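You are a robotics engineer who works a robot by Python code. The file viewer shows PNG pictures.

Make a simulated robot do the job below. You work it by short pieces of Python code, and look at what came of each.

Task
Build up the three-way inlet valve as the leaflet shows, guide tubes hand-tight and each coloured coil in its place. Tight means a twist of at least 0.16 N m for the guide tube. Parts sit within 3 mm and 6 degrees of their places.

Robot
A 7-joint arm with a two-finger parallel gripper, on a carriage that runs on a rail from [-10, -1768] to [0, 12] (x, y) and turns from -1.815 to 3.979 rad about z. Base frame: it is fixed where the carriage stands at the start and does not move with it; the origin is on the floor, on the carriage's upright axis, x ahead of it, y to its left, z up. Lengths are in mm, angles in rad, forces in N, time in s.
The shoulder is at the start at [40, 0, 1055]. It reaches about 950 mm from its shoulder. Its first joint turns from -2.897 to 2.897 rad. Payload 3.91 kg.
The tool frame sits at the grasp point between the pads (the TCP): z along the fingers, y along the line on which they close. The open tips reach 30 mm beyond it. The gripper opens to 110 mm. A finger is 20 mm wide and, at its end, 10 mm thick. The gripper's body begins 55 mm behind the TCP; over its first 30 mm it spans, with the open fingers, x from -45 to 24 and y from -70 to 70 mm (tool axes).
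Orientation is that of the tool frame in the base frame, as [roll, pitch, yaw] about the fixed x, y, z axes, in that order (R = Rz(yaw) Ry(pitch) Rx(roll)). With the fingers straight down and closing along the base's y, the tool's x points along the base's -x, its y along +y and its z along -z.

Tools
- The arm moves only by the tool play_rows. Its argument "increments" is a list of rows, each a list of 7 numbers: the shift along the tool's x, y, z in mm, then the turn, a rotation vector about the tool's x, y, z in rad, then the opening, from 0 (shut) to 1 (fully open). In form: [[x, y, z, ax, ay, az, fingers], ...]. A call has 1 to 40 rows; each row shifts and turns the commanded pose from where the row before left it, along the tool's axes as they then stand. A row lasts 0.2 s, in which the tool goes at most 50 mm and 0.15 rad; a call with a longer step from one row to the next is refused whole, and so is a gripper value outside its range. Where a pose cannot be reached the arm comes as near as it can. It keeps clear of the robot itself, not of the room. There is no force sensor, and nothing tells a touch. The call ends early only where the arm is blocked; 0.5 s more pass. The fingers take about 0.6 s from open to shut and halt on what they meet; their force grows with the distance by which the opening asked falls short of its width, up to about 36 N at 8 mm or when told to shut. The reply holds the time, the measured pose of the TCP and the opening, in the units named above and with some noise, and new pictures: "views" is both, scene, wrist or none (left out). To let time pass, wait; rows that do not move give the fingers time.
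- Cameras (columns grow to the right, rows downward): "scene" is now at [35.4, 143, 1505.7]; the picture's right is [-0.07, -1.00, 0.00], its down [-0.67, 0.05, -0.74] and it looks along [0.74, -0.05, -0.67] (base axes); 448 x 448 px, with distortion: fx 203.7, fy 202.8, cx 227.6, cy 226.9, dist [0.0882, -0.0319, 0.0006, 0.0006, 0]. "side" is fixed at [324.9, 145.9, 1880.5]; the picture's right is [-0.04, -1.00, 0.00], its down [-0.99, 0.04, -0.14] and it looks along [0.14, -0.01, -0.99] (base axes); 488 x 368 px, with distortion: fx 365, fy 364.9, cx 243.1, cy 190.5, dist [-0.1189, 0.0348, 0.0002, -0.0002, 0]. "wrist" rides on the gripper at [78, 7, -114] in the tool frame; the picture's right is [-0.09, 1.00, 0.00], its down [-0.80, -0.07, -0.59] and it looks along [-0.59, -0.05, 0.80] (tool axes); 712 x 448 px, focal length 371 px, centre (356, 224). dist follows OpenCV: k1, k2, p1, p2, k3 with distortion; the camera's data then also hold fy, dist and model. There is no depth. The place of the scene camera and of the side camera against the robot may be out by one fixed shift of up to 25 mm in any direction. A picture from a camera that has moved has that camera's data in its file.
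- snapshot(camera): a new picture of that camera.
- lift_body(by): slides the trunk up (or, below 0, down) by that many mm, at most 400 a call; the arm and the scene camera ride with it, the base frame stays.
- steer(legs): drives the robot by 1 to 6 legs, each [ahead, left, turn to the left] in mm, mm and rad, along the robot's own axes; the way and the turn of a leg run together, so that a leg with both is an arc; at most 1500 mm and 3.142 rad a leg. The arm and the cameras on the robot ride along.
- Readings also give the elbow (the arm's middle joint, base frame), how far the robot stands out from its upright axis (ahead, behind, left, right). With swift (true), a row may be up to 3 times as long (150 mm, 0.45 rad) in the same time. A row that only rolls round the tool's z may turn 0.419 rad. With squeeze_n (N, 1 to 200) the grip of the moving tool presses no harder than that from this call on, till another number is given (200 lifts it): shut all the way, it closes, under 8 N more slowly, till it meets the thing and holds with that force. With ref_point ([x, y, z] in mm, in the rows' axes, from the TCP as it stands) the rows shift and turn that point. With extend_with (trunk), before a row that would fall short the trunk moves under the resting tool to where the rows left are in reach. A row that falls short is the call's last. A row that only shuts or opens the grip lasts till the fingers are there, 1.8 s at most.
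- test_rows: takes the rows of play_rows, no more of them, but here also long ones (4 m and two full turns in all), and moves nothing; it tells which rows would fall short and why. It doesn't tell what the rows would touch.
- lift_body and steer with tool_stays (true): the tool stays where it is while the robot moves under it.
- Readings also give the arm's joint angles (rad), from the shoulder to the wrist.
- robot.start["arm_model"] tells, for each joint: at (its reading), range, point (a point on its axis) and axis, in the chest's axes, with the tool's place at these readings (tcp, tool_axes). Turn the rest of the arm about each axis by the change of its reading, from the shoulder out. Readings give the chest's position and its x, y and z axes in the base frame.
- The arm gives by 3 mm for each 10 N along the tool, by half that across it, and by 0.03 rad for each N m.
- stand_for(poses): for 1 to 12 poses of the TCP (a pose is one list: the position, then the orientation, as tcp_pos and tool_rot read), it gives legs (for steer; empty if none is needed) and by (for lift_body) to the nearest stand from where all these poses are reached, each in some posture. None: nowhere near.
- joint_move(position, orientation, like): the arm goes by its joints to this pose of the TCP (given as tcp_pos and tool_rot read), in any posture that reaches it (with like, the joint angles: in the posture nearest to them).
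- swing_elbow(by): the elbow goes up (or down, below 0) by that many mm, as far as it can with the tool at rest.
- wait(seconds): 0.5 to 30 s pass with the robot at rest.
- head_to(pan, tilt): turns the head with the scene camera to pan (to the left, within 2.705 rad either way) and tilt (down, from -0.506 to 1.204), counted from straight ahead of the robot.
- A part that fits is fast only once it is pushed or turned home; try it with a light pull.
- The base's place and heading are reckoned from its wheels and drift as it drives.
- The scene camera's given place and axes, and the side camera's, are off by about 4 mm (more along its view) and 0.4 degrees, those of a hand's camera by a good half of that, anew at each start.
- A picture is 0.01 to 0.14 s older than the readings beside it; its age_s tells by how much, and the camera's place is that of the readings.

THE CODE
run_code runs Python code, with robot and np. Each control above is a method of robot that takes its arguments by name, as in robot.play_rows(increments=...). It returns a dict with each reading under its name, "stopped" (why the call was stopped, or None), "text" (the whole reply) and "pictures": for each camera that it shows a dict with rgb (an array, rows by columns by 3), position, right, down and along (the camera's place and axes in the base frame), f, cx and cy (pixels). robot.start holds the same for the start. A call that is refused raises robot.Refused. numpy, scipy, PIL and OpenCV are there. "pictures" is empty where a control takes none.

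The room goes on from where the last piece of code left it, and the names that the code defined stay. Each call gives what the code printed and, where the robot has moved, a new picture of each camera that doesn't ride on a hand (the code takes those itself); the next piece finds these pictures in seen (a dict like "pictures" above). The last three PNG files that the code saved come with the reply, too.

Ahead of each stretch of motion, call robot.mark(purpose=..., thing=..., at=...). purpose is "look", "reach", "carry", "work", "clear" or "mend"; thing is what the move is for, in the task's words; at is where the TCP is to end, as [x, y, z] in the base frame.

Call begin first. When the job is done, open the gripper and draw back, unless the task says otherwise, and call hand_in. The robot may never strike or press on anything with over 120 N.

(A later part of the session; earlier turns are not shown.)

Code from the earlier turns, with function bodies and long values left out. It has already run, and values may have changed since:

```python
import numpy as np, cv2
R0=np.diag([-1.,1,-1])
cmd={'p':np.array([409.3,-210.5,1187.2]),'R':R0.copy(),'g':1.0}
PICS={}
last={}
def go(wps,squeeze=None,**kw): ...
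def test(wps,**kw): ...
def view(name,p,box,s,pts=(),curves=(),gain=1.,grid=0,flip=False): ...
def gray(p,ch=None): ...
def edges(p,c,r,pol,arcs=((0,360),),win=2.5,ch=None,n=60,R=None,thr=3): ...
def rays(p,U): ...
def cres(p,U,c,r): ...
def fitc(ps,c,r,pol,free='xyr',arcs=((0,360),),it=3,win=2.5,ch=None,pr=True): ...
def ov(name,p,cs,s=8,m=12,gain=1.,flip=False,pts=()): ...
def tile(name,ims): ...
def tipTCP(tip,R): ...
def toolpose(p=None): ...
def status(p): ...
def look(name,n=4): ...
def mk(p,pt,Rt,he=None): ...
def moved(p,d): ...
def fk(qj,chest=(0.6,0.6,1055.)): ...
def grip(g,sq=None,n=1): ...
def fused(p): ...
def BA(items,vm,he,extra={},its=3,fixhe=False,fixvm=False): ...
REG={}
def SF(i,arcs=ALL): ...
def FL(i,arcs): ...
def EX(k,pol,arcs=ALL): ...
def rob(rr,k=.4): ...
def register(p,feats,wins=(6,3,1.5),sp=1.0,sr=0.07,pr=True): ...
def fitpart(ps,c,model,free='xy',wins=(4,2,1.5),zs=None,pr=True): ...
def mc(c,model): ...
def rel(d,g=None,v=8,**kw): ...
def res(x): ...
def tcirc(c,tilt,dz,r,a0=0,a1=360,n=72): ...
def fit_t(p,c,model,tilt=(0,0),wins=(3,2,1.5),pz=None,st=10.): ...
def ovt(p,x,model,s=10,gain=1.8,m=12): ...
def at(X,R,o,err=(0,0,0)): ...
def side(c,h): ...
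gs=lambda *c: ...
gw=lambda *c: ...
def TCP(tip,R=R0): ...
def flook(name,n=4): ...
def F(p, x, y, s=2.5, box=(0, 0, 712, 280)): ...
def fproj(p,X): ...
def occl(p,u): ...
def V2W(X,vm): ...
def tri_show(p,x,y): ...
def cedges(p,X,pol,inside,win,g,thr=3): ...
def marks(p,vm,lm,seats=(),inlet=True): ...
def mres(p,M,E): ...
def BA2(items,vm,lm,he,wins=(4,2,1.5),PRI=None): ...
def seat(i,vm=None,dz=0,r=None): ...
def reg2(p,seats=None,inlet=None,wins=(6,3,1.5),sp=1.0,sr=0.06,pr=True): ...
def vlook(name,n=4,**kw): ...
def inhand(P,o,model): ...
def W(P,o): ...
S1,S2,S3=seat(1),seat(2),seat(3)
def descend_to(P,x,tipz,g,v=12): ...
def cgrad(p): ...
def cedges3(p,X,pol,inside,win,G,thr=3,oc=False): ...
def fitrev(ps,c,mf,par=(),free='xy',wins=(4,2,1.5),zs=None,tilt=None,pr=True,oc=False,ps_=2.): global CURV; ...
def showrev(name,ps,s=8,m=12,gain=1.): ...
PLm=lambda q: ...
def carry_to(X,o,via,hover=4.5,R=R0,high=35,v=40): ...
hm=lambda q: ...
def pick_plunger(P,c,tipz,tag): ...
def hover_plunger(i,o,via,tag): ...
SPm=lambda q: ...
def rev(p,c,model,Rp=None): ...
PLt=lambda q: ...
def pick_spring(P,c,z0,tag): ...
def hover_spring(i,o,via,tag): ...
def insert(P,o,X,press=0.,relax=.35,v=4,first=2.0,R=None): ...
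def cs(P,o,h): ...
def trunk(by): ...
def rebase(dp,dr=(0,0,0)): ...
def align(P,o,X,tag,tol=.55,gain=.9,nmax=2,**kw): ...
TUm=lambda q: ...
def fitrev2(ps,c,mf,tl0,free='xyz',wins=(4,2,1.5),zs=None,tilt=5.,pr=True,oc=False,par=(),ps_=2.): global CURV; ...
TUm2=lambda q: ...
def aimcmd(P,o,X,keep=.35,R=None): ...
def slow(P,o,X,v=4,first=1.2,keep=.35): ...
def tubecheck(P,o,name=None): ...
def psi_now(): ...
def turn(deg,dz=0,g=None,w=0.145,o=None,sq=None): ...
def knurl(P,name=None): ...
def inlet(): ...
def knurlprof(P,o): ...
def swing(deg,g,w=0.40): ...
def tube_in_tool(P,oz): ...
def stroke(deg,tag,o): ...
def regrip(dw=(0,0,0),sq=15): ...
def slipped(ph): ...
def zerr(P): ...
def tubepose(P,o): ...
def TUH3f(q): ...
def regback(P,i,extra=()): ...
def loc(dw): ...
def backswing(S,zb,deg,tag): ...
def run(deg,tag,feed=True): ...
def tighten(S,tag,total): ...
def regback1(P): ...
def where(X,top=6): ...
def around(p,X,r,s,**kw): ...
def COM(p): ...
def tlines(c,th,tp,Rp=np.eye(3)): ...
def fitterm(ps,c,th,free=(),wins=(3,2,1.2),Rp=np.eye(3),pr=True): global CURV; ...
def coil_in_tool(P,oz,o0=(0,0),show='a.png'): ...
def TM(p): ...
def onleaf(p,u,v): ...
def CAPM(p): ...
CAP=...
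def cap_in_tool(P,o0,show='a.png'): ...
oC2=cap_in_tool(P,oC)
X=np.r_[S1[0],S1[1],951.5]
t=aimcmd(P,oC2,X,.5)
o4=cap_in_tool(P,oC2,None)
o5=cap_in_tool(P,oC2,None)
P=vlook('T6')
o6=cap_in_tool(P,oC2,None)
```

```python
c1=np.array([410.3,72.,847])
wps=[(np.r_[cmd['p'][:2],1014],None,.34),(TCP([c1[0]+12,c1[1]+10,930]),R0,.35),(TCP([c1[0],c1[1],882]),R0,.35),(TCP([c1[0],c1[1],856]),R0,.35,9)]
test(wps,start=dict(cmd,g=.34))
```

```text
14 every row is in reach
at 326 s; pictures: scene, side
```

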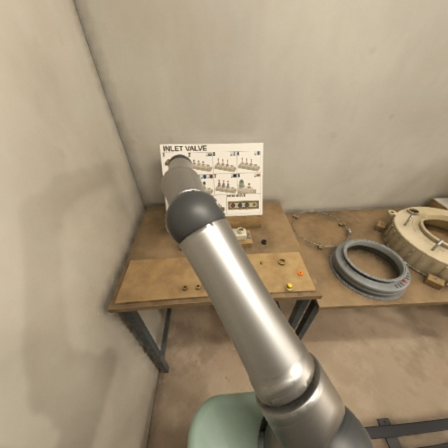

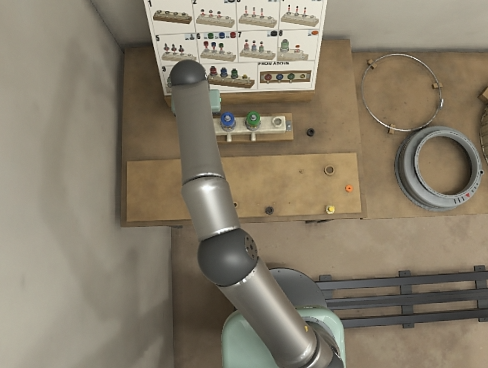

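```python
robot.mark(purpose='clear',thing='cap',at=[651,246,1014])
grip(.34)
P=vlook('T7'); c,_,tl=fitrev(P,np.r_[S1[:2],951.3],CAP,free='xyz',wins=(3,2,1.5)); im0=view(None,P,(295,85,415,225),5,flip=True,gain=1.3)
robot.mark(purpose='reach',thing='cap',at=[410,72,880])
go(wps)
P=flook('U1'); c,_,tl=fitrev(P,c1,CAP,wins=(8,5,3,2,1.5)); i1=showrev(None,P,6,m=35)
c_,_,tl=fitrev(P,c,CAP,free='xyz',wins=(2,1.5))
pt,Rt=P['tool']; print('in tool',Rt.T@(c-pt),Rt.T@(c_-pt))
tile('a.png',[im0]+i1); view('c.png',P,(0,0,712,280),2,flip=True);
```

```text
t 326.6 tcp [652.4 244.6 986.4] err [ 0.86 -1.57 -1.73] rot err deg [-0.21  0.29  0.09] grip 37.7 q [-0.654, 0.901, -0.562, 1.066, 0.449, 1.288, 0.147] elbow [304.0, 179.0, 1260.7] chest 1048.0  
  reg d [-0.07 -0.35  0.05 -0.    0.    0.01] n 97 med 0.15 tool [652.41 245.24 986.25] -cmd [ 0.86 -0.93 -1.88] rot-cmd [-0.12  0.14  0.04]
  rev [651.75 245.63 950.67] tilt [0. 0.] par [] n 69 med 0.30 +- [0.4  0.09 0.76]
t 329.8 tcp [410.   72.1 884.8] err [-0.3  0.1 -1.2] rot err deg [-0.15  0.29 -0.03] grip 37.7 q [-0.719, 0.44, -0.599, 2.276, 0.473, 0.55, -0.246] elbow [196.4, 109.4, 1379.8] chest 1048.0  
  fused-cmd [-0.78  0.04 -1.64] [-0.12  0.22 -0.03]
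  rev [410.73  72.7  847.  ] tilt [0. 0.] par [] n 82 med 0.34 +- [0.07 0.07]
  rev [411.35  72.67 845.79] tilt [0. 0.] par [] n 82 med 0.35 +- [0.38 0.08 0.74]
in tool [-1.35  0.74 37.35] [-1.98  0.71 38.56]
at 330 s; pictures: scene, side, a.png, c.png
```

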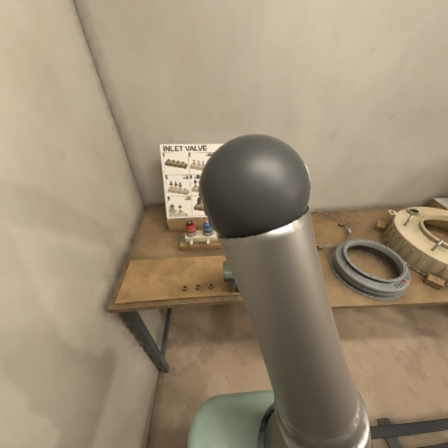

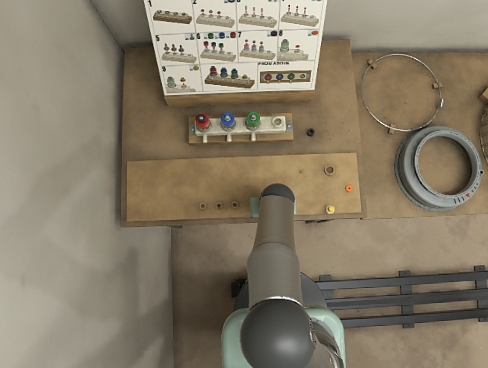

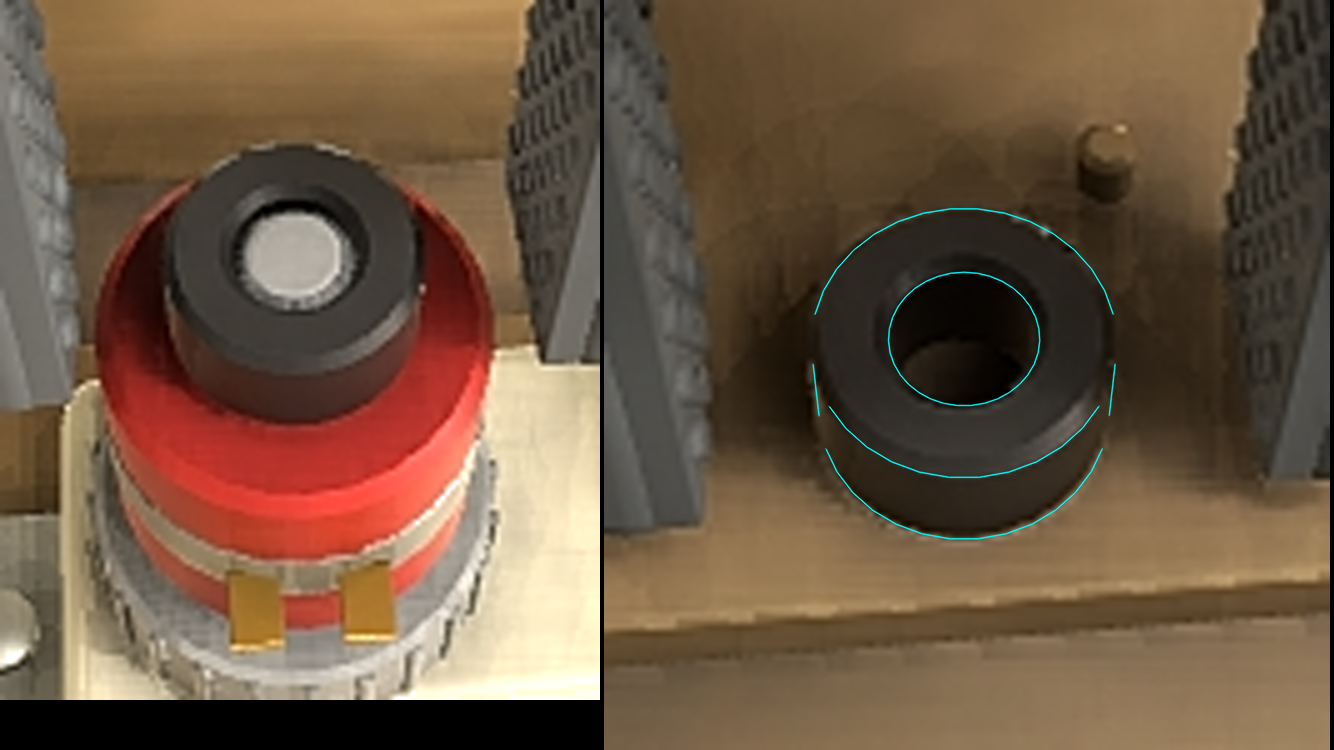

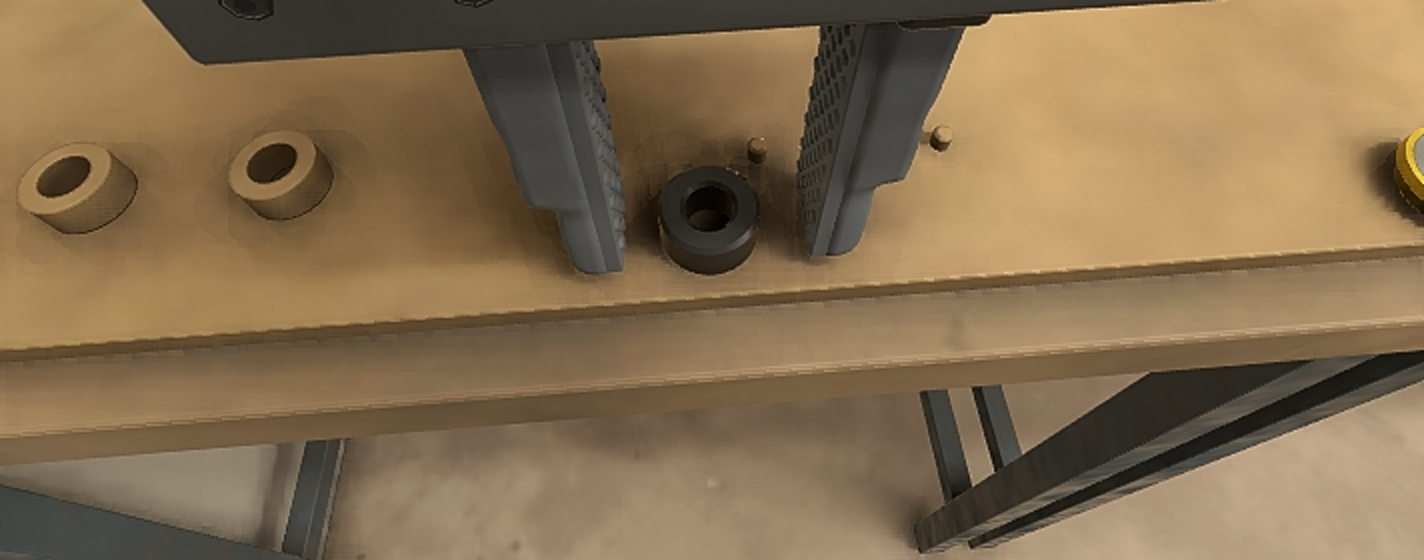

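```python
rel([1.0,.6,-3.8],g=.29,v=2.5); grip(0,32)
P=flook('U2'); oC=cap_in_tool(P,[-.35,0,P['tool'][0][2]-847],None)
assert 20<last['grip_width']<23
X=np.r_[S2[:2],966.5]
robot.mark(purpose='carry',thing='cap',at=[float(v) for v in at([X[0],X[1],951.3],R0,oC)])
go([(cmd['p']+[0,0,45],None,0),(at([575,146,992],R0,oC),R0,0),(at([X[0],X[1],995],R0,oC),R0,0),(at([X[0],X[1],974],R0,oC),R0,0,10),(at(X,R0,oC),R0,0,4)],blend=30)
P=vlook('U3'); oC2=cap_in_tool(P,oC); print('off',W(P,oC2)-X)
```

```text
t 330.7 tcp [411.7  72.3 880.4] err [ 0.4 -0.3 -1.8] rot err deg [-0.15  0.29  0.09] grip 31.8 q [-0.709, 0.45, -0.588, 2.271, 0.483, 0.545, -0.255] elbow [200.3, 111.1, 1376.0] chest 1048.0  
t 331.9 tcp [410.5  71.  881.1] err [-0.8 -1.6 -1.1] rot err deg [-0.15  0.29  0.09] grip 20.7 q [-0.709, 0.45, -0.588, 2.272, 0.482, 0.543, -0.255] elbow [200.3, 111.1, 1376.0] chest 1048.0  
  fused-cmd [-0.36 -0.25 -1.34] [-0.14  0.17  0.08]
  rev [410.78  72.25 847.  ] tilt [-0.94  0.01] par [] n 65 med 0.32 +- [0.16 0.22 0.89 1.35]
  in tool [ 0.21 -0.08 33.86] with tilt [ 0.06 -0.01 33.86]
t 335.4 tcp [650.5 177.  999. ] err [-0.52 -0.97 -1.36] rot err deg [-0.15  0.29  0.09] grip 20.7 q [-0.599, 0.824, -0.588, 1.189, 0.442, 1.255, 0.024] elbow [300.2, 154.6, 1283.4] chest 1047.8  
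  reg d [-0.04 -0.8   0.71 -0.01  0.   -0.01] n 124 med 0.15 tool [650.94 176.78 999.14] -cmd [-0.08 -1.2  -1.21] rot-cmd [-0.08  0.19  0.05]
  rev [650.79 176.26 965.29] tilt [-1.49 -3.26] par [] n 64 med 0.40 +- [0.2  0.2  1.12 1.16]
  in tool [ 0.22 -0.13 33.86] with tilt [ 0.04 -0.46 33.86]
off [-0.2  -1.29 -1.21]
at 335 s; pictures: scene, side, a.png
```

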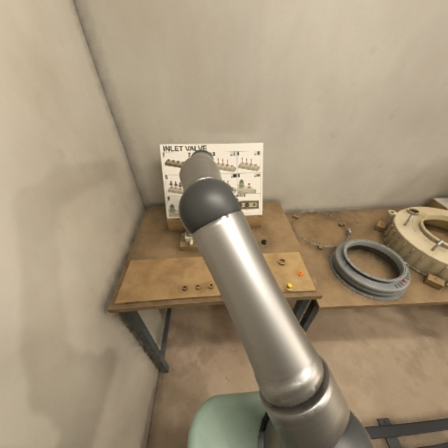

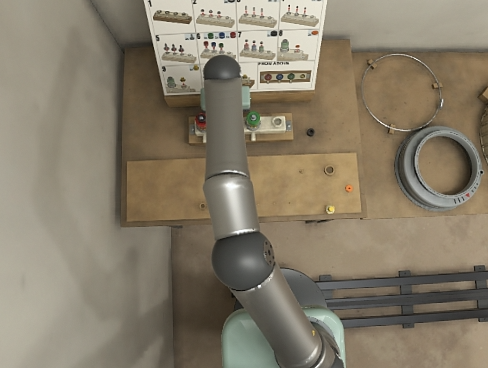

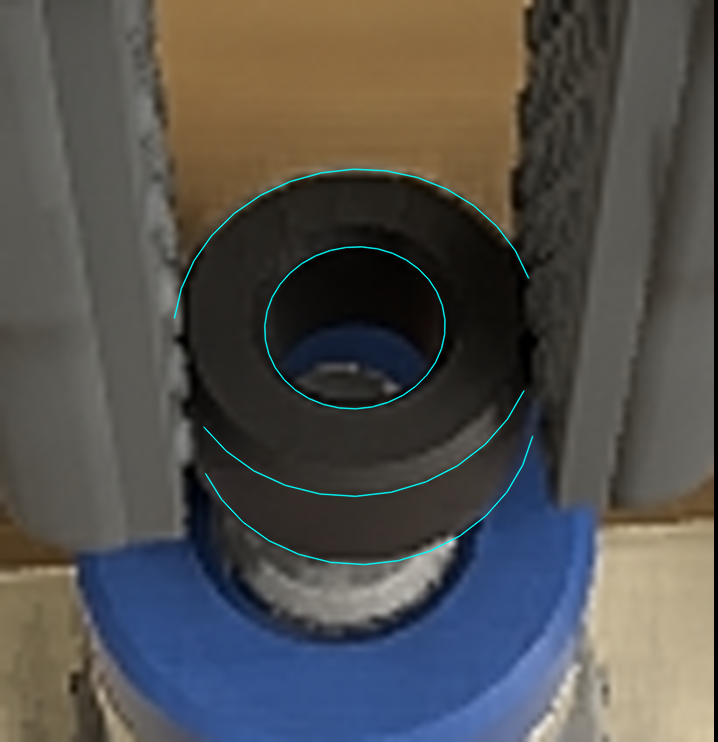

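```python
oC2[1]=-.05
X=np.r_[S2[0],S2[1],951.5]
t=aimcmd(P,oC2,X,.6); print(t-cmd['p'])
go([(np.r_[t[:2],cmd['p'][2]-1.2],None,0,2),(t,None,0,2.5)],blend=.8)
P=vlook('U4'); o4=cap_in_tool(P,oC2,None); print('cap',W(P,o4),'off',W(P,o4)-X)
tile('a.png',[view(None,REG[k],(305,85,405,215),5,flip=True,gain=1.3) for k in ('U3','U4')])
```

```text
[  0.13   0.85 -14.19]
t 337.0 tcp [652.2 176.7 987.5] err [ 1.05 -2.13  1.34] rot err deg [-0.02  0.17 -0.03] grip 20.7 q [-0.597, 0.834, -0.579, 1.206, 0.447, 1.227, 0.021] elbow [300.8, 152.7, 1282.1] chest 1047.9  
  reg d [-0.38  0.02  0.18  0.    0.01  0.  ] n 124 med 0.15 tool [650.92 177.81 985.95] -cmd [-0.23 -1.02 -0.21] rot-cmd [0.03 0.14 0.03]
  rev [650.84 177.56 952.1 ] tilt [-1.86 -2.32] par [] n 61 med 0.37 +- [0.19 0.22 1.19 1.27]
  in tool [ 0.22 -0.03 33.86] with tilt [ 0.   -0.27 33.86]
cap [650.62 177.79 952.1 ] off [-0.19 -0.1   0.6 ]
at 337 s; pictures: scene, side, a.png
```

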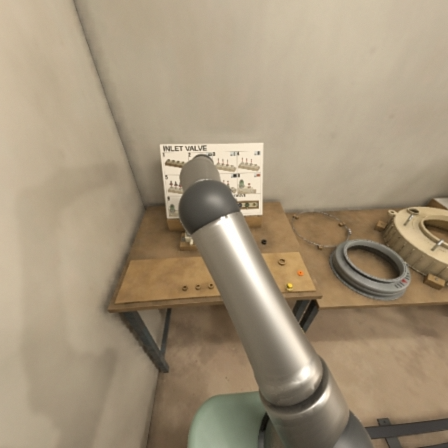

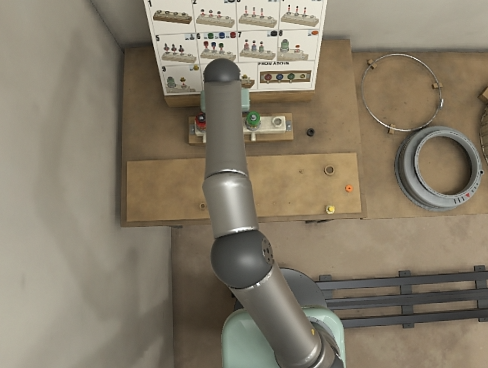

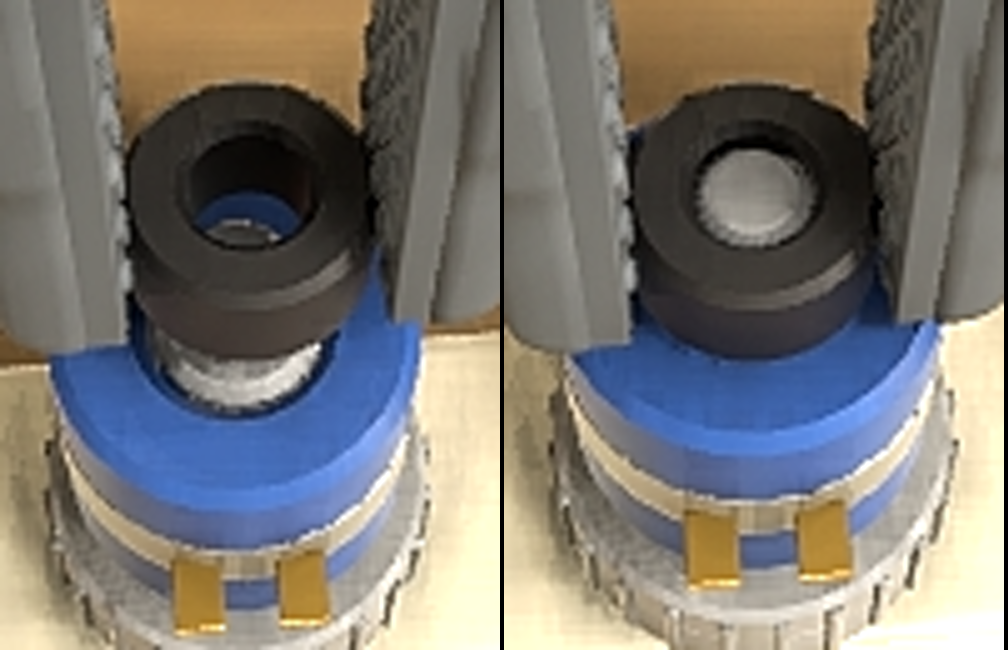

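```python
robot.mark(purpose='work',thing='cap',at=[651,178,985])
rel([0,-.2,-6.8],v=2.5)
P=vlook('U5'); o5=cap_in_tool(P,oC2,None); print('cap',W(P,o5)); zh=P['tool'][0][2]
rel([0,0,zh+3.0-cmd['p'][2]],v=3.5)
P=vlook('U6'); o6=cap_in_tool(P,oC2,None); print('cap',W(P,o6))
tile('a.png',[view(None,REG[k],(305,85,405,215),4.6,flip=True,gain=1.3) for k in ('U4','U5','U6')])
```

```text
t 337.9 tcp [652.2 176.7 987.4] err [ 1.05 -1.93  8.04] rot err deg [-0.09  0.06 -0.03] grip 20.7 q [-0.611, 0.845, -0.607, 1.204, 0.468, 1.23, 0.012] elbow [302.6, 156.7, 1281.6] chest 1050.7  
  reg d [-0.8  -0.13  0.56 -0.    0.01 -0.02] n 124 med 0.14 tool [650.97 177.83 985.84] -cmd [-0.18 -0.8   6.48] rot-cmd [-0.09  0.03 -0.04]
  rev [650.82 177.76 951.99] tilt [-0.88 -1.  ] par [] n 62 med 0.43 +- [0.18 0.26 1.09 1.54]
  in tool [ 0.25  0.12 33.86] with tilt [ 0.13 -0.02 33.86]
cap [650.7  177.89 951.99]
t 338.7 tcp [652.3 176.7 987.4] err [ 1.15 -1.93 -1.44] rot err deg [-0.03  0.23  0.09] grip 20.7 q [-0.611, 0.841, -0.606, 1.206, 0.466, 1.234, 0.01] elbow [303.8, 158.2, 1279.1] chest 1049.9  
  reg d [-0.06  0.19 -1.12  0.01  0.01 -0.01] n 124 med 0.15 tool [650.96 177.78 985.89] -cmd [-0.19 -0.84 -2.96] rot-cmd [-0.05  0.18  0.05]
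  rev [650.84 177.39 952.03] tilt [-1.46 -3.31] par [] n 60 med 0.34 +- [0.18 0.2  1.11 1.15]
  in tool [ 0.2  -0.03 33.86] with tilt [ 0.02 -0.37 33.86]
cap [650.66 177.73 952.03]
at 339 s; pictures: scene, side, a.png
```

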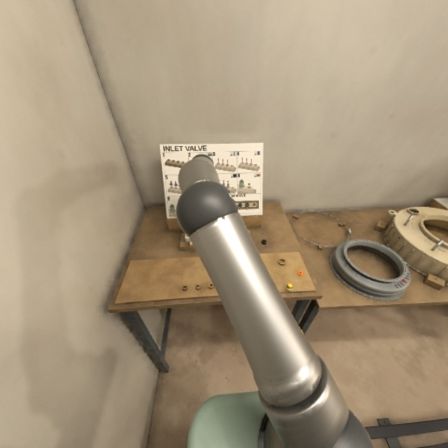

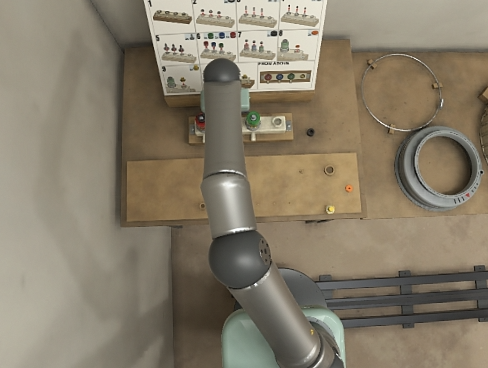

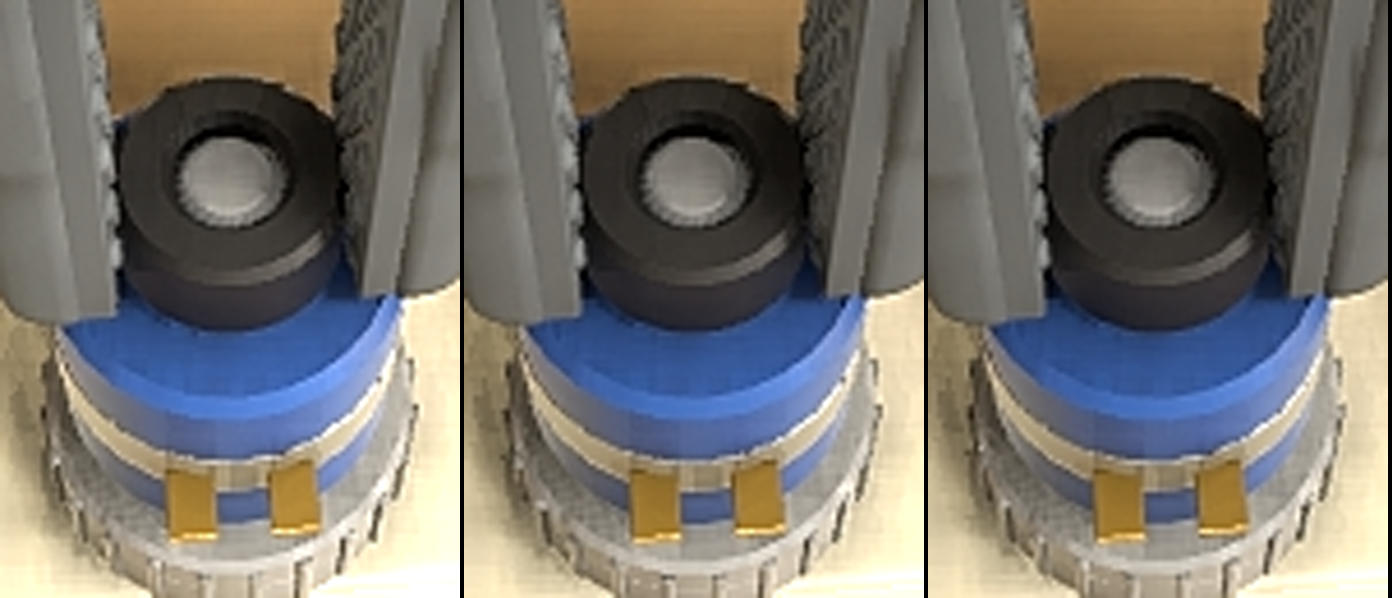

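```python
robot.mark(purpose='clear',thing='cap',at=[651,178,1014])
grip(.34)
P=vlook('U7'); c,_,tl=fitrev(P,np.r_[S2[:2],951.3],CAP,free='xyz',wins=(3,2,1.5)); im0=view(None,P,(295,85,415,225),5,flip=True,gain=1.3)
c3=np.array([635.3,-61.8,839.2])
robot.mark(purpose='reach',thing='cap',at=[635,-62,873])
go([(np.r_[cmd['p'][:2],1016],None,.34),(TCP([c3[0]+3,c3[1]+25,975]),R0,.35),(TCP([c3[0],c3[1],880]),R0,.35),(TCP([c3[0],c3[1],846]),R0,.35,9)])
P=flook('W1'); c,_,tl=fitrev(P,c3,CAP,wins=(8,5,3,2,1.5)); i1=showrev(None,P,6,m=35)
c_,_,tl=fitrev(P,c,CAP,free='xyz',wins=(2,1.5))
pt,Rt=P['tool']; print('in tool',Rt.T@(c-pt),Rt.T@(c_-pt))
tile('a.png',[im0]+i1); view('c.png',P,(0,0,712,280),2,flip=True);
```

```text
t 339.3 tcp [651.1 176.  988.5] err [-0.05 -2.63 -0.34] rot err deg [ 0.03  0.23 -0.03] grip 37.5 q [-0.609, 0.838, -0.606, 1.204, 0.464, 1.236, 0.009] elbow [302.5, 153.6, 1282.5] chest 1050.3  
  reg d [-0.13 -0.31 -0.97  0.    0.01 -0.01] n 123 med 0.11 tool [651.06 176.54 988.23] -cmd [-0.1  -2.09 -0.61] rot-cmd [-0.02  0.14  0.03]
  rev [651.46 177.86 950.49] tilt [0. 0.] par [] n 81 med 0.29 +- [0.39 0.08 0.74]
t 342.6 tcp [634.8 -62.2 875.4] err [-0.5 -0.4 -0.6] rot err deg [-0.03  0.23 -0.03] grip 37.5 q [-0.253, 0.885, -0.564, 1.47, 0.534, 0.946, -0.463] elbow [347.2, 57.6, 1264.3] chest 1049.9  
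  fused-cmd [-0.47 -0.26 -0.4 ] [-0.02  0.19  0.01]
  rev [635.11 -60.59 839.2 ] tilt [0. 0.] par [] n 82 med 0.28 +- [0.07 0.07]
  rev [635.06 -60.59 839.29] tilt [0. 0.] par [] n 83 med 0.27 +- [0.37 0.08 0.74]
in tool [-0.4   1.48 36.4 ] [-0.35  1.49 36.31]
at 343 s; pictures: scene, side, a.png, c.png
```

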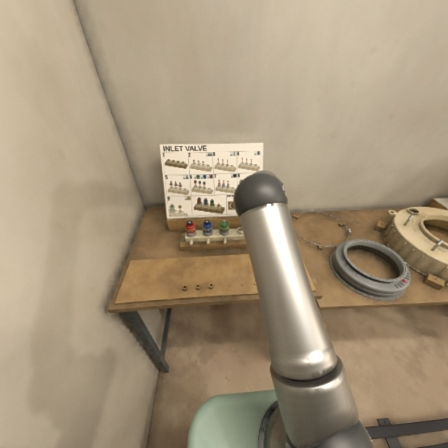

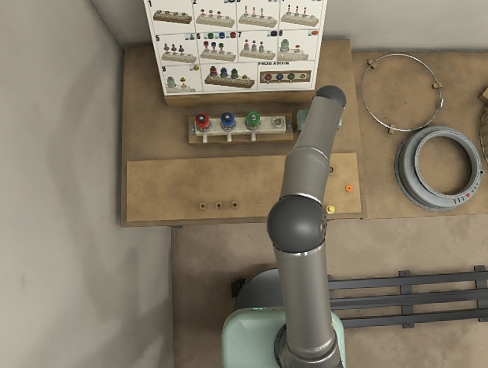

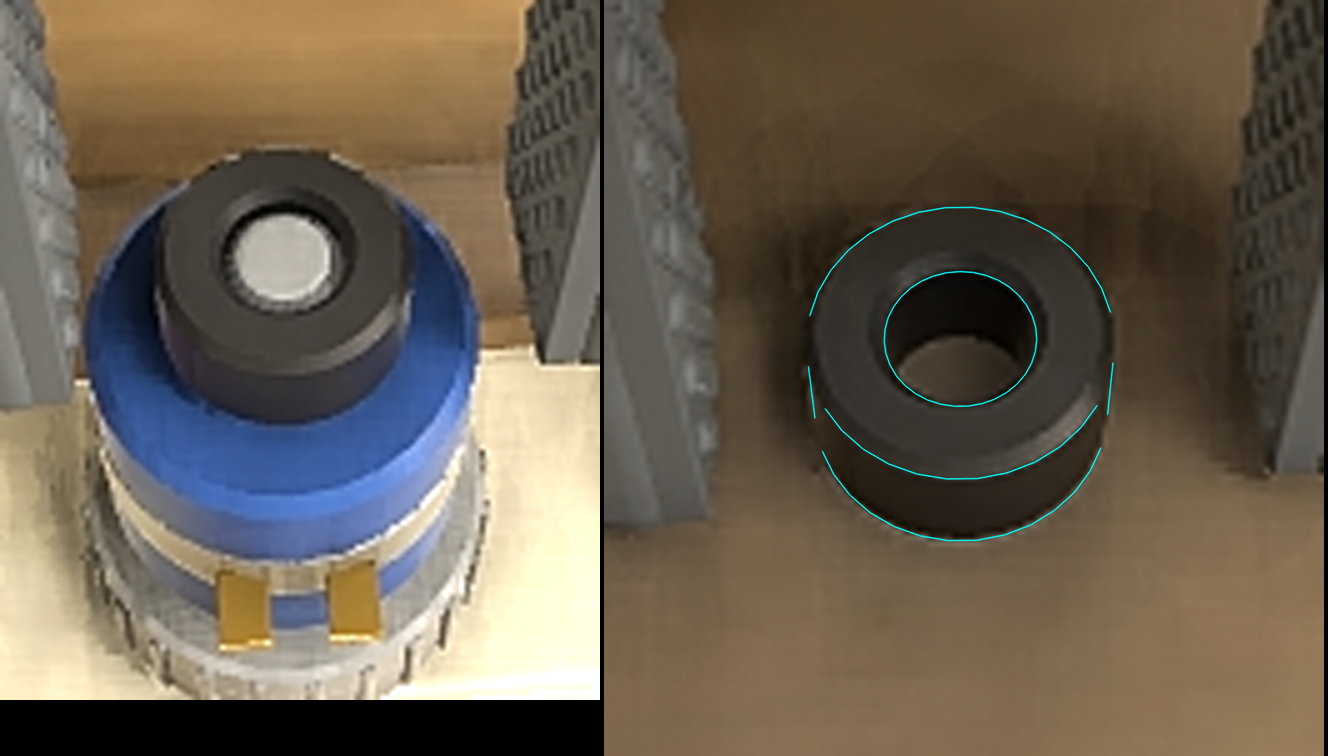

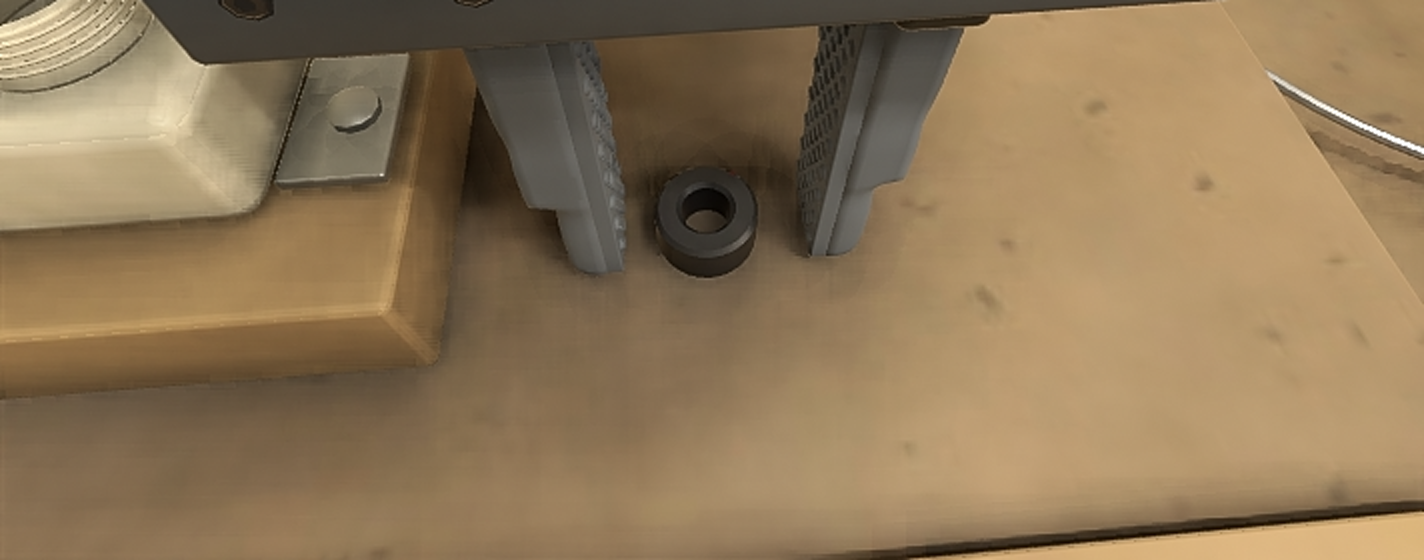

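```python
rel([0.2,1.3,-2.5],g=.29,v=2.5); grip(0,32)
P=flook('W2'); oC=cap_in_tool(P,[-.35,0,P['tool'][0][2]-839.0],None)
assert 20<last['grip_width']<23
X=np.r_[S3[:2],966.5]
robot.mark(purpose='carry',thing='cap',at=[float(v) for v in at([X[0],X[1],951.3],R0,oC)])
go([(cmd['p']+[0,0,95],None,0),(at([646,55,992],R0,oC),R0,0),(at([X[0],X[1],992],R0,oC),R0,0),(at([X[0],X[1],974],R0,oC),R0,0,10),(at(X,R0,oC),R0,0,4)],blend=30)
P=vlook('W3'); oC2=cap_in_tool(P,oC); print('off',W(P,oC2)-X)
```

```text
t 343.5 tcp [636.3 -60.9 873.3] err [ 0.8 -0.4 -0.2] rot err deg [-0.03  0.23 -0.03] grip 31.4 q [-0.253, 0.89, -0.562, 1.466, 0.534, 0.944, -0.461] elbow [350.4, 61.9, 1264.8] chest 1049.9  
t 344.4 tcp [636.3 -60.9 873.3] err [ 0.8 -0.4 -0.2] rot err deg [-0.03  0.23 -0.03] grip 20.6 q [-0.253, 0.89, -0.562, 1.466, 0.534, 0.944, -0.461] elbow [348.3, 58.9, 1264.7] chest 1049.9  
  fused-cmd [ 0.4  -0.34  0.09] [-0.04  0.19  0.03]
  rev [635.27 -60.79 839.  ] tilt [-1.22  0.69] par [] n 65 med 0.28 +- [0.17 0.23 0.92 1.37]
  in tool [ 0.72  0.06 34.59] with tilt [ 0.52  0.08 34.59]
t 347.3 tcp [651.2 109.1 999.9] err [ 0.13 -0.83 -1.19] rot err deg [-0.03  0.23  0.09] grip 20.6 q [-0.522, 0.785, -0.606, 1.269, 0.442, 1.222, -0.096] elbow [305.3, 127.2, 1296.0] chest 1050.1  
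  reg d [-0.08  0.17 -1.19  0.   -0.   -0.02] n 114 med 0.15 tool [651.37 109.52 999.  ] -cmd [ 0.3  -0.42 -2.09] rot-cmd [-0.04  0.17  0.04]
  rev [650.66 110.24 964.41] tilt [0.32 5.65] par [] n 59 med 0.29 +- [0.18 0.25 1.14 1.45]
  in tool [ 0.66  0.13 34.59] with tilt [ 0.61  0.75 34.59]
off [ 0.26 -0.37 -2.09]
at 347 s; pictures: scene, side, a.png
```

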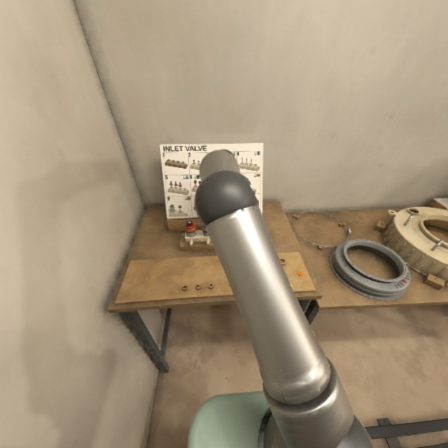

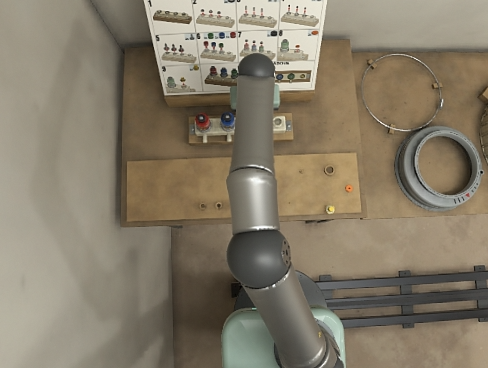

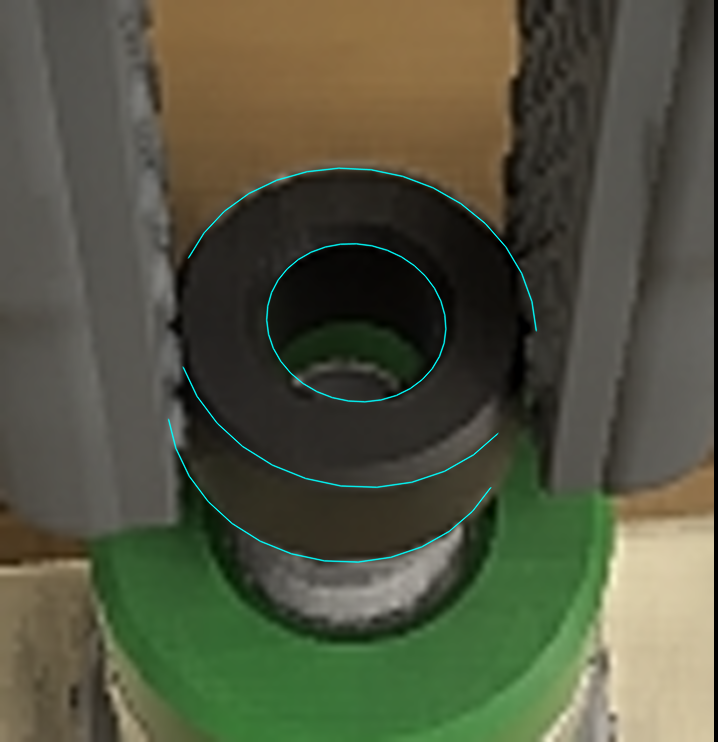

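```python
oC2[1]=0.05
X=np.r_[S3[0],S3[1],951.5]
t=aimcmd(P,oC2,X,.6); print(t-cmd['p'])
robot.mark(purpose='work',thing='cap',at=[651,110,986])
go([(np.r_[t[:2],cmd['p'][2]-1.0],None,0,2),(t+[0,0,-7],None,0,2.5)],blend=.8)
P=vlook('W5'); o5=cap_in_tool(P,oC2,None); print('cap',W(P,o5)); zh=P['tool'][0][2]
assert abs(W(P,o5)[2]-951.5)<1.5
rel([0,0,zh+3.0-cmd['p'][2]],v=3.5)
P=vlook('W6'); o6=cap_in_tool(P,oC2,None); print('cap',W(P,o6))
tile('a.png',[view(None,REG[k],(305,85,405,215),4.6,flip=True,gain=1.3) for k in ('W3','W5','W6')])
view('c.png',P,(0,0,712,280),2,flip=True);
```

```text
[ -0.18   0.4  -13.67]
t 349.3 tcp [651.9 108.9 984.7] err [ 1.01 -1.44  4.28] rot err deg [0.15 0.   0.15] grip 20.6 q [-0.518, 0.799, -0.595, 1.285, 0.449, 1.19, -0.101] elbow [307.2, 126.3, 1291.1] chest 1049.5  
  reg d [-0.42  0.31  1.42 -0.    0.01  0.01] n 114 med 0.14 tool [651.36 109.77 985.68] -cmd [ 0.47 -0.57  5.25] rot-cmd [0.08 0.04 0.07]
  rev [650.8  110.   951.09] tilt [-1.05  1.01] par [] n 60 med 0.21 +- [0.17 0.27 0.97 1.64]
  in tool [ 0.69  0.   34.59] with tilt [ 0.54  0.18 34.59]
cap [650.64 109.82 951.09]
t 350.1 tcp [652.  109.  984.7] err [ 1.11 -1.34 -3.98] rot err deg [0.03 0.11 0.15] grip 20.6 q [-0.518, 0.796, -0.593, 1.285, 0.445, 1.194, -0.099] elbow [305.2, 127.7, 1294.4] chest 1050.2  
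  reg d [-0.03  0.01 -0.75  0.    0.   -0.03] n 114 med 0.15 tool [651.38 109.82 985.74] -cmd [ 0.5  -0.52 -2.94] rot-cmd [0.02 0.16 0.04]
  rev [650.71 109.87 951.15] tilt [-0.8   0.18] par [] n 55 med 0.25 +- [0.17 0.28 0.97 1.68]
  in tool [ 0.66  0.01 34.59] with tilt [ 0.58  0.04 34.59]
cap [650.63 109.84 951.15]
at 350 s; pictures: scene, side, a.png, c.png
```

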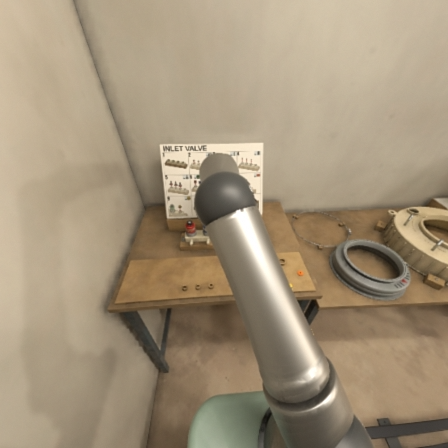

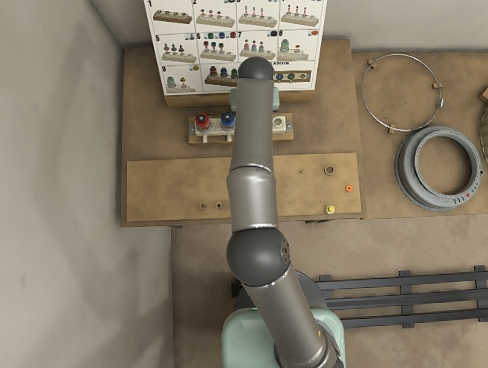

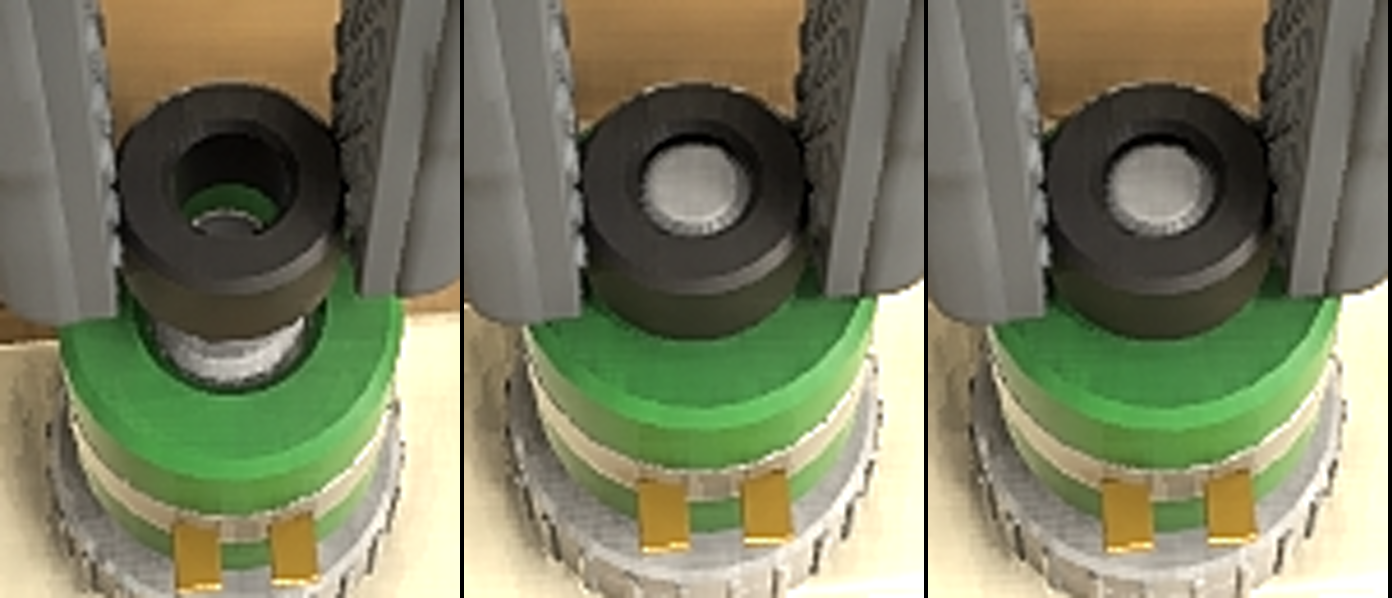

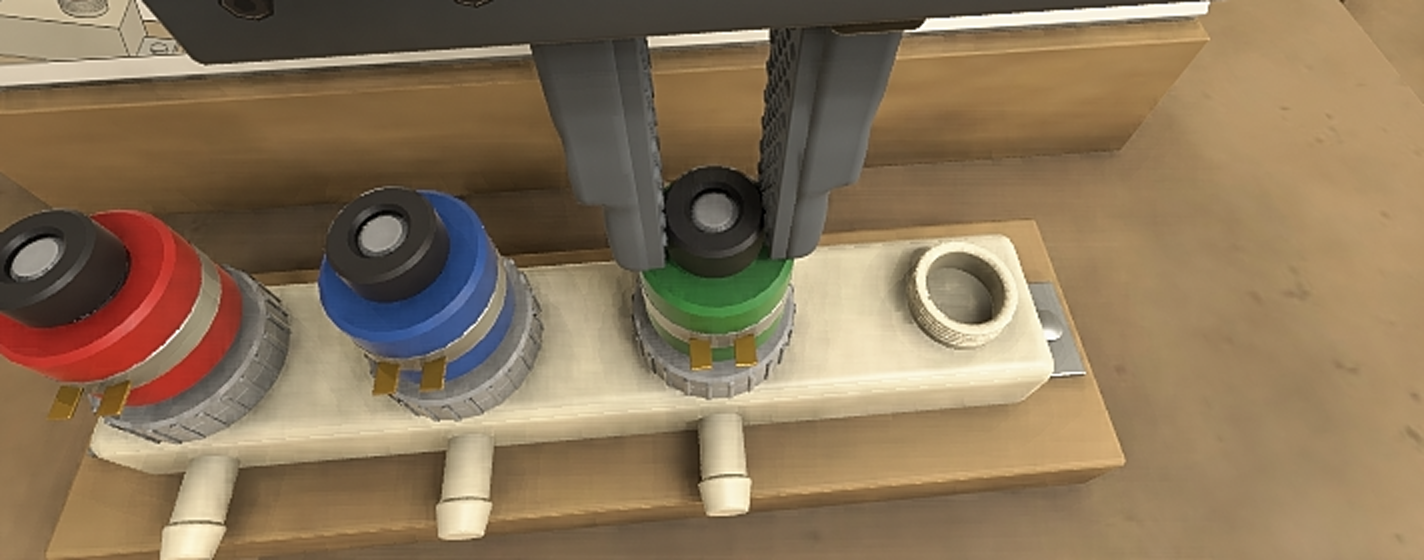

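```python
robot.mark(purpose='clear',thing='cap',at=[651,110,1014])
grip(.34)
P=vlook('W7'); c,_,tl=fitrev(P,np.r_[S3[:2],951.3],CAP,free='xyz',wins=(3,2,1.5)); im0=view(None,P,(295,85,415,225),5,flip=True,gain=1.3)
d0=np.array([463,-161.5,847])
wps=[(np.r_[cmd['p'][:2],1014],None,.34),(TCP([d0[0]+10,d0[1]+14,925]),R0,.33),(TCP([d0[0],d0[1],882]),R0,.33),(TCP([d0[0],d0[1],860]),R0,.33,10)]
robot.mark(purpose='reach',thing='orange flow disc',at=[463,-161.5,878])
go(wps)
P=flook('X1',6)
tile('a.png',[im0,around(P,d0,45,8)]); view('c.png',P,(0,0,712,280),2,flip=True);
```

```text
t 351.1 tcp [651.6 108.5 987.9] err [ 0.71 -1.84 -0.78] rot err deg [0.15 0.11 0.03] grip 37.5 q [-0.517, 0.794, -0.593, 1.285, 0.445, 1.196, -0.101] elbow [304.8, 126.2, 1295.3] chest 1050.5  
  reg d [ 0.11 -0.67 -1.07 -0.   -0.   -0.02] n 113 med 0.16 tool [651.34 108.42 987.03] -cmd [ 0.45 -1.92 -1.64] rot-cmd [0.08 0.13 0.06]
  rev [650.57 110.03 951.2 ] tilt [0. 0.] par [] n 70 med 0.26 +- [0.41 0.1  0.77]
t 354.4 tcp [ 462.4 -161.3  886.6] err [-0.6  0.2 -3.4] rot err deg [0.15 0.11 0.03] grip 37.5 q [-0.138, 0.581, -0.62, 2.032, 0.522, 0.691, -0.819] elbow [274.6, 9.1, 1349.2] chest 1049.8  
  fused-cmd [-1.13 -0.14 -1.74] [0.06 0.13 0.03]
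at 354 s; pictures: scene, side, a.png, c.png
```

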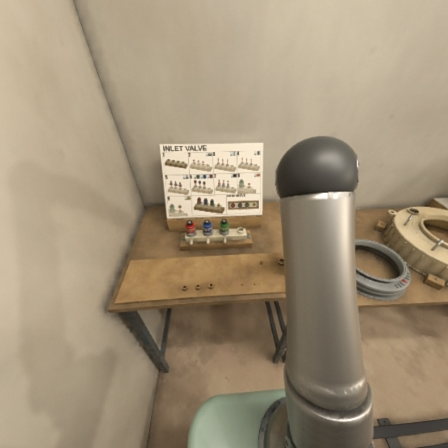

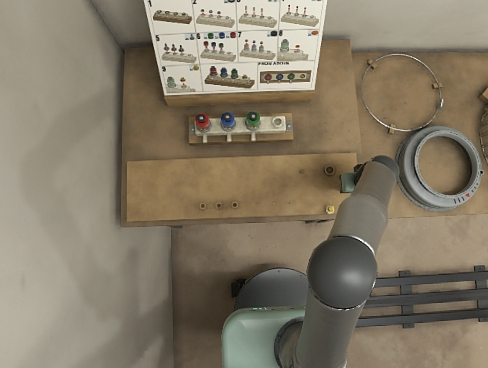

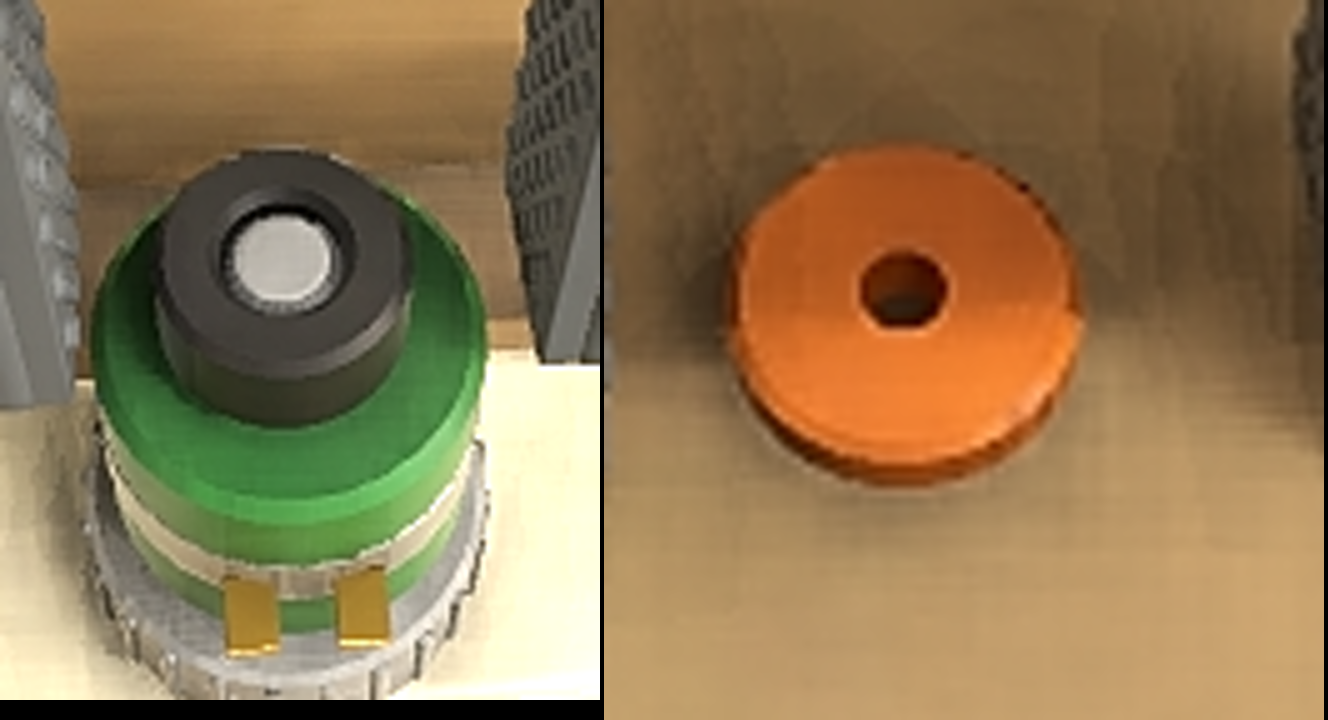

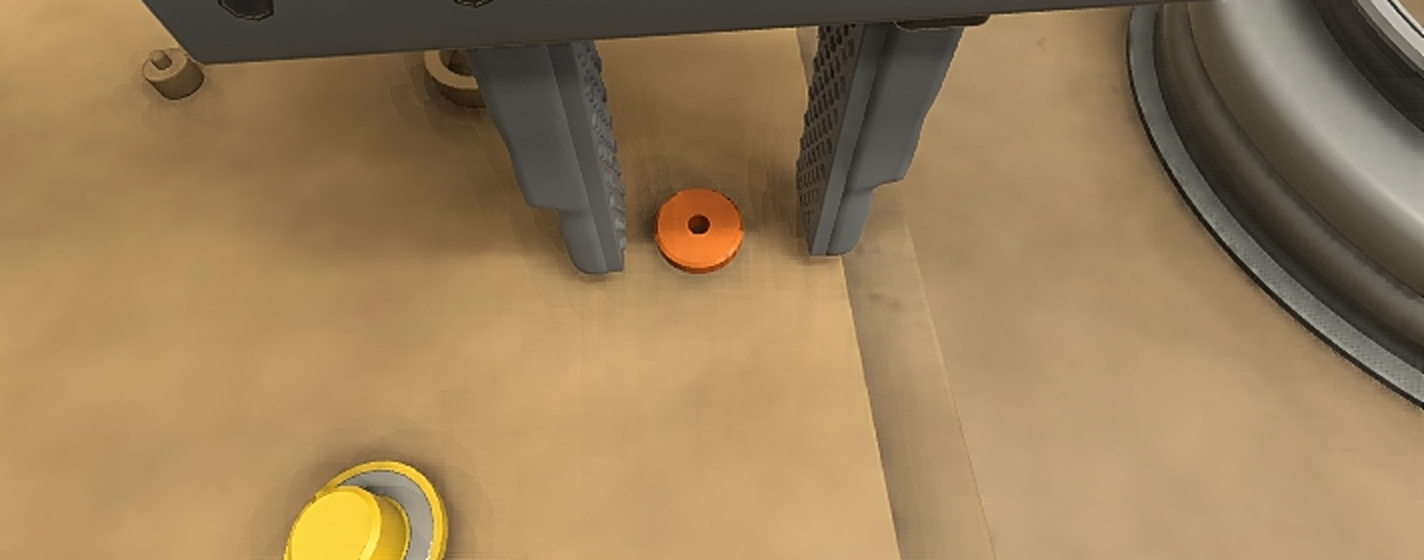

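```python
OR=(-1.0,0.1,0.6)   # orange -> tan
def DM_(p):
    r,H,ch,rh=p
    return [('c',H-ch,r,95,265,OR),('c',ch,r,-65,65,(0.,.7,.7)),('c',H-ch,r,-55,55,-1),('c',H,rh,-180,180,1)]
cd,par,_=fitrev(P,d0+[0,2.5,0],DM_,par=[10,4.2,.7,2.5],wins=(4,2.5,1.5,1.2)); i1=showrev(None,P,12,m=8)
pt,Rt=P['tool']; print(pt,Rt.T@(cd-pt))
tile('a.png',i1+[view(None,P,(470,0,590,62),7,flip=True)])
tile('b.png',[around(REG[k],[649.9,42,907],38,7) for k in ('W7','Q4','Q3')])
tile('c.png',[view(None,PICS['L2'],(520,30,585,110),10,flip=True),view(None,PICS['L2'],(70,225,120,270),12,flip=True)])
```

```text
rev [ 464.49 -158.44  847.  ] tilt [0. 0.] par [9.91 5.5  1.2  2.44] n 76 med 0.12 +- [0.23 0.07 0.1  0.52 0.26 0.07]
[ 461.87 -161.64  888.26] [-2.72  3.16 41.25]
at 354 s; pictures: a.png, b.png, c.png
```

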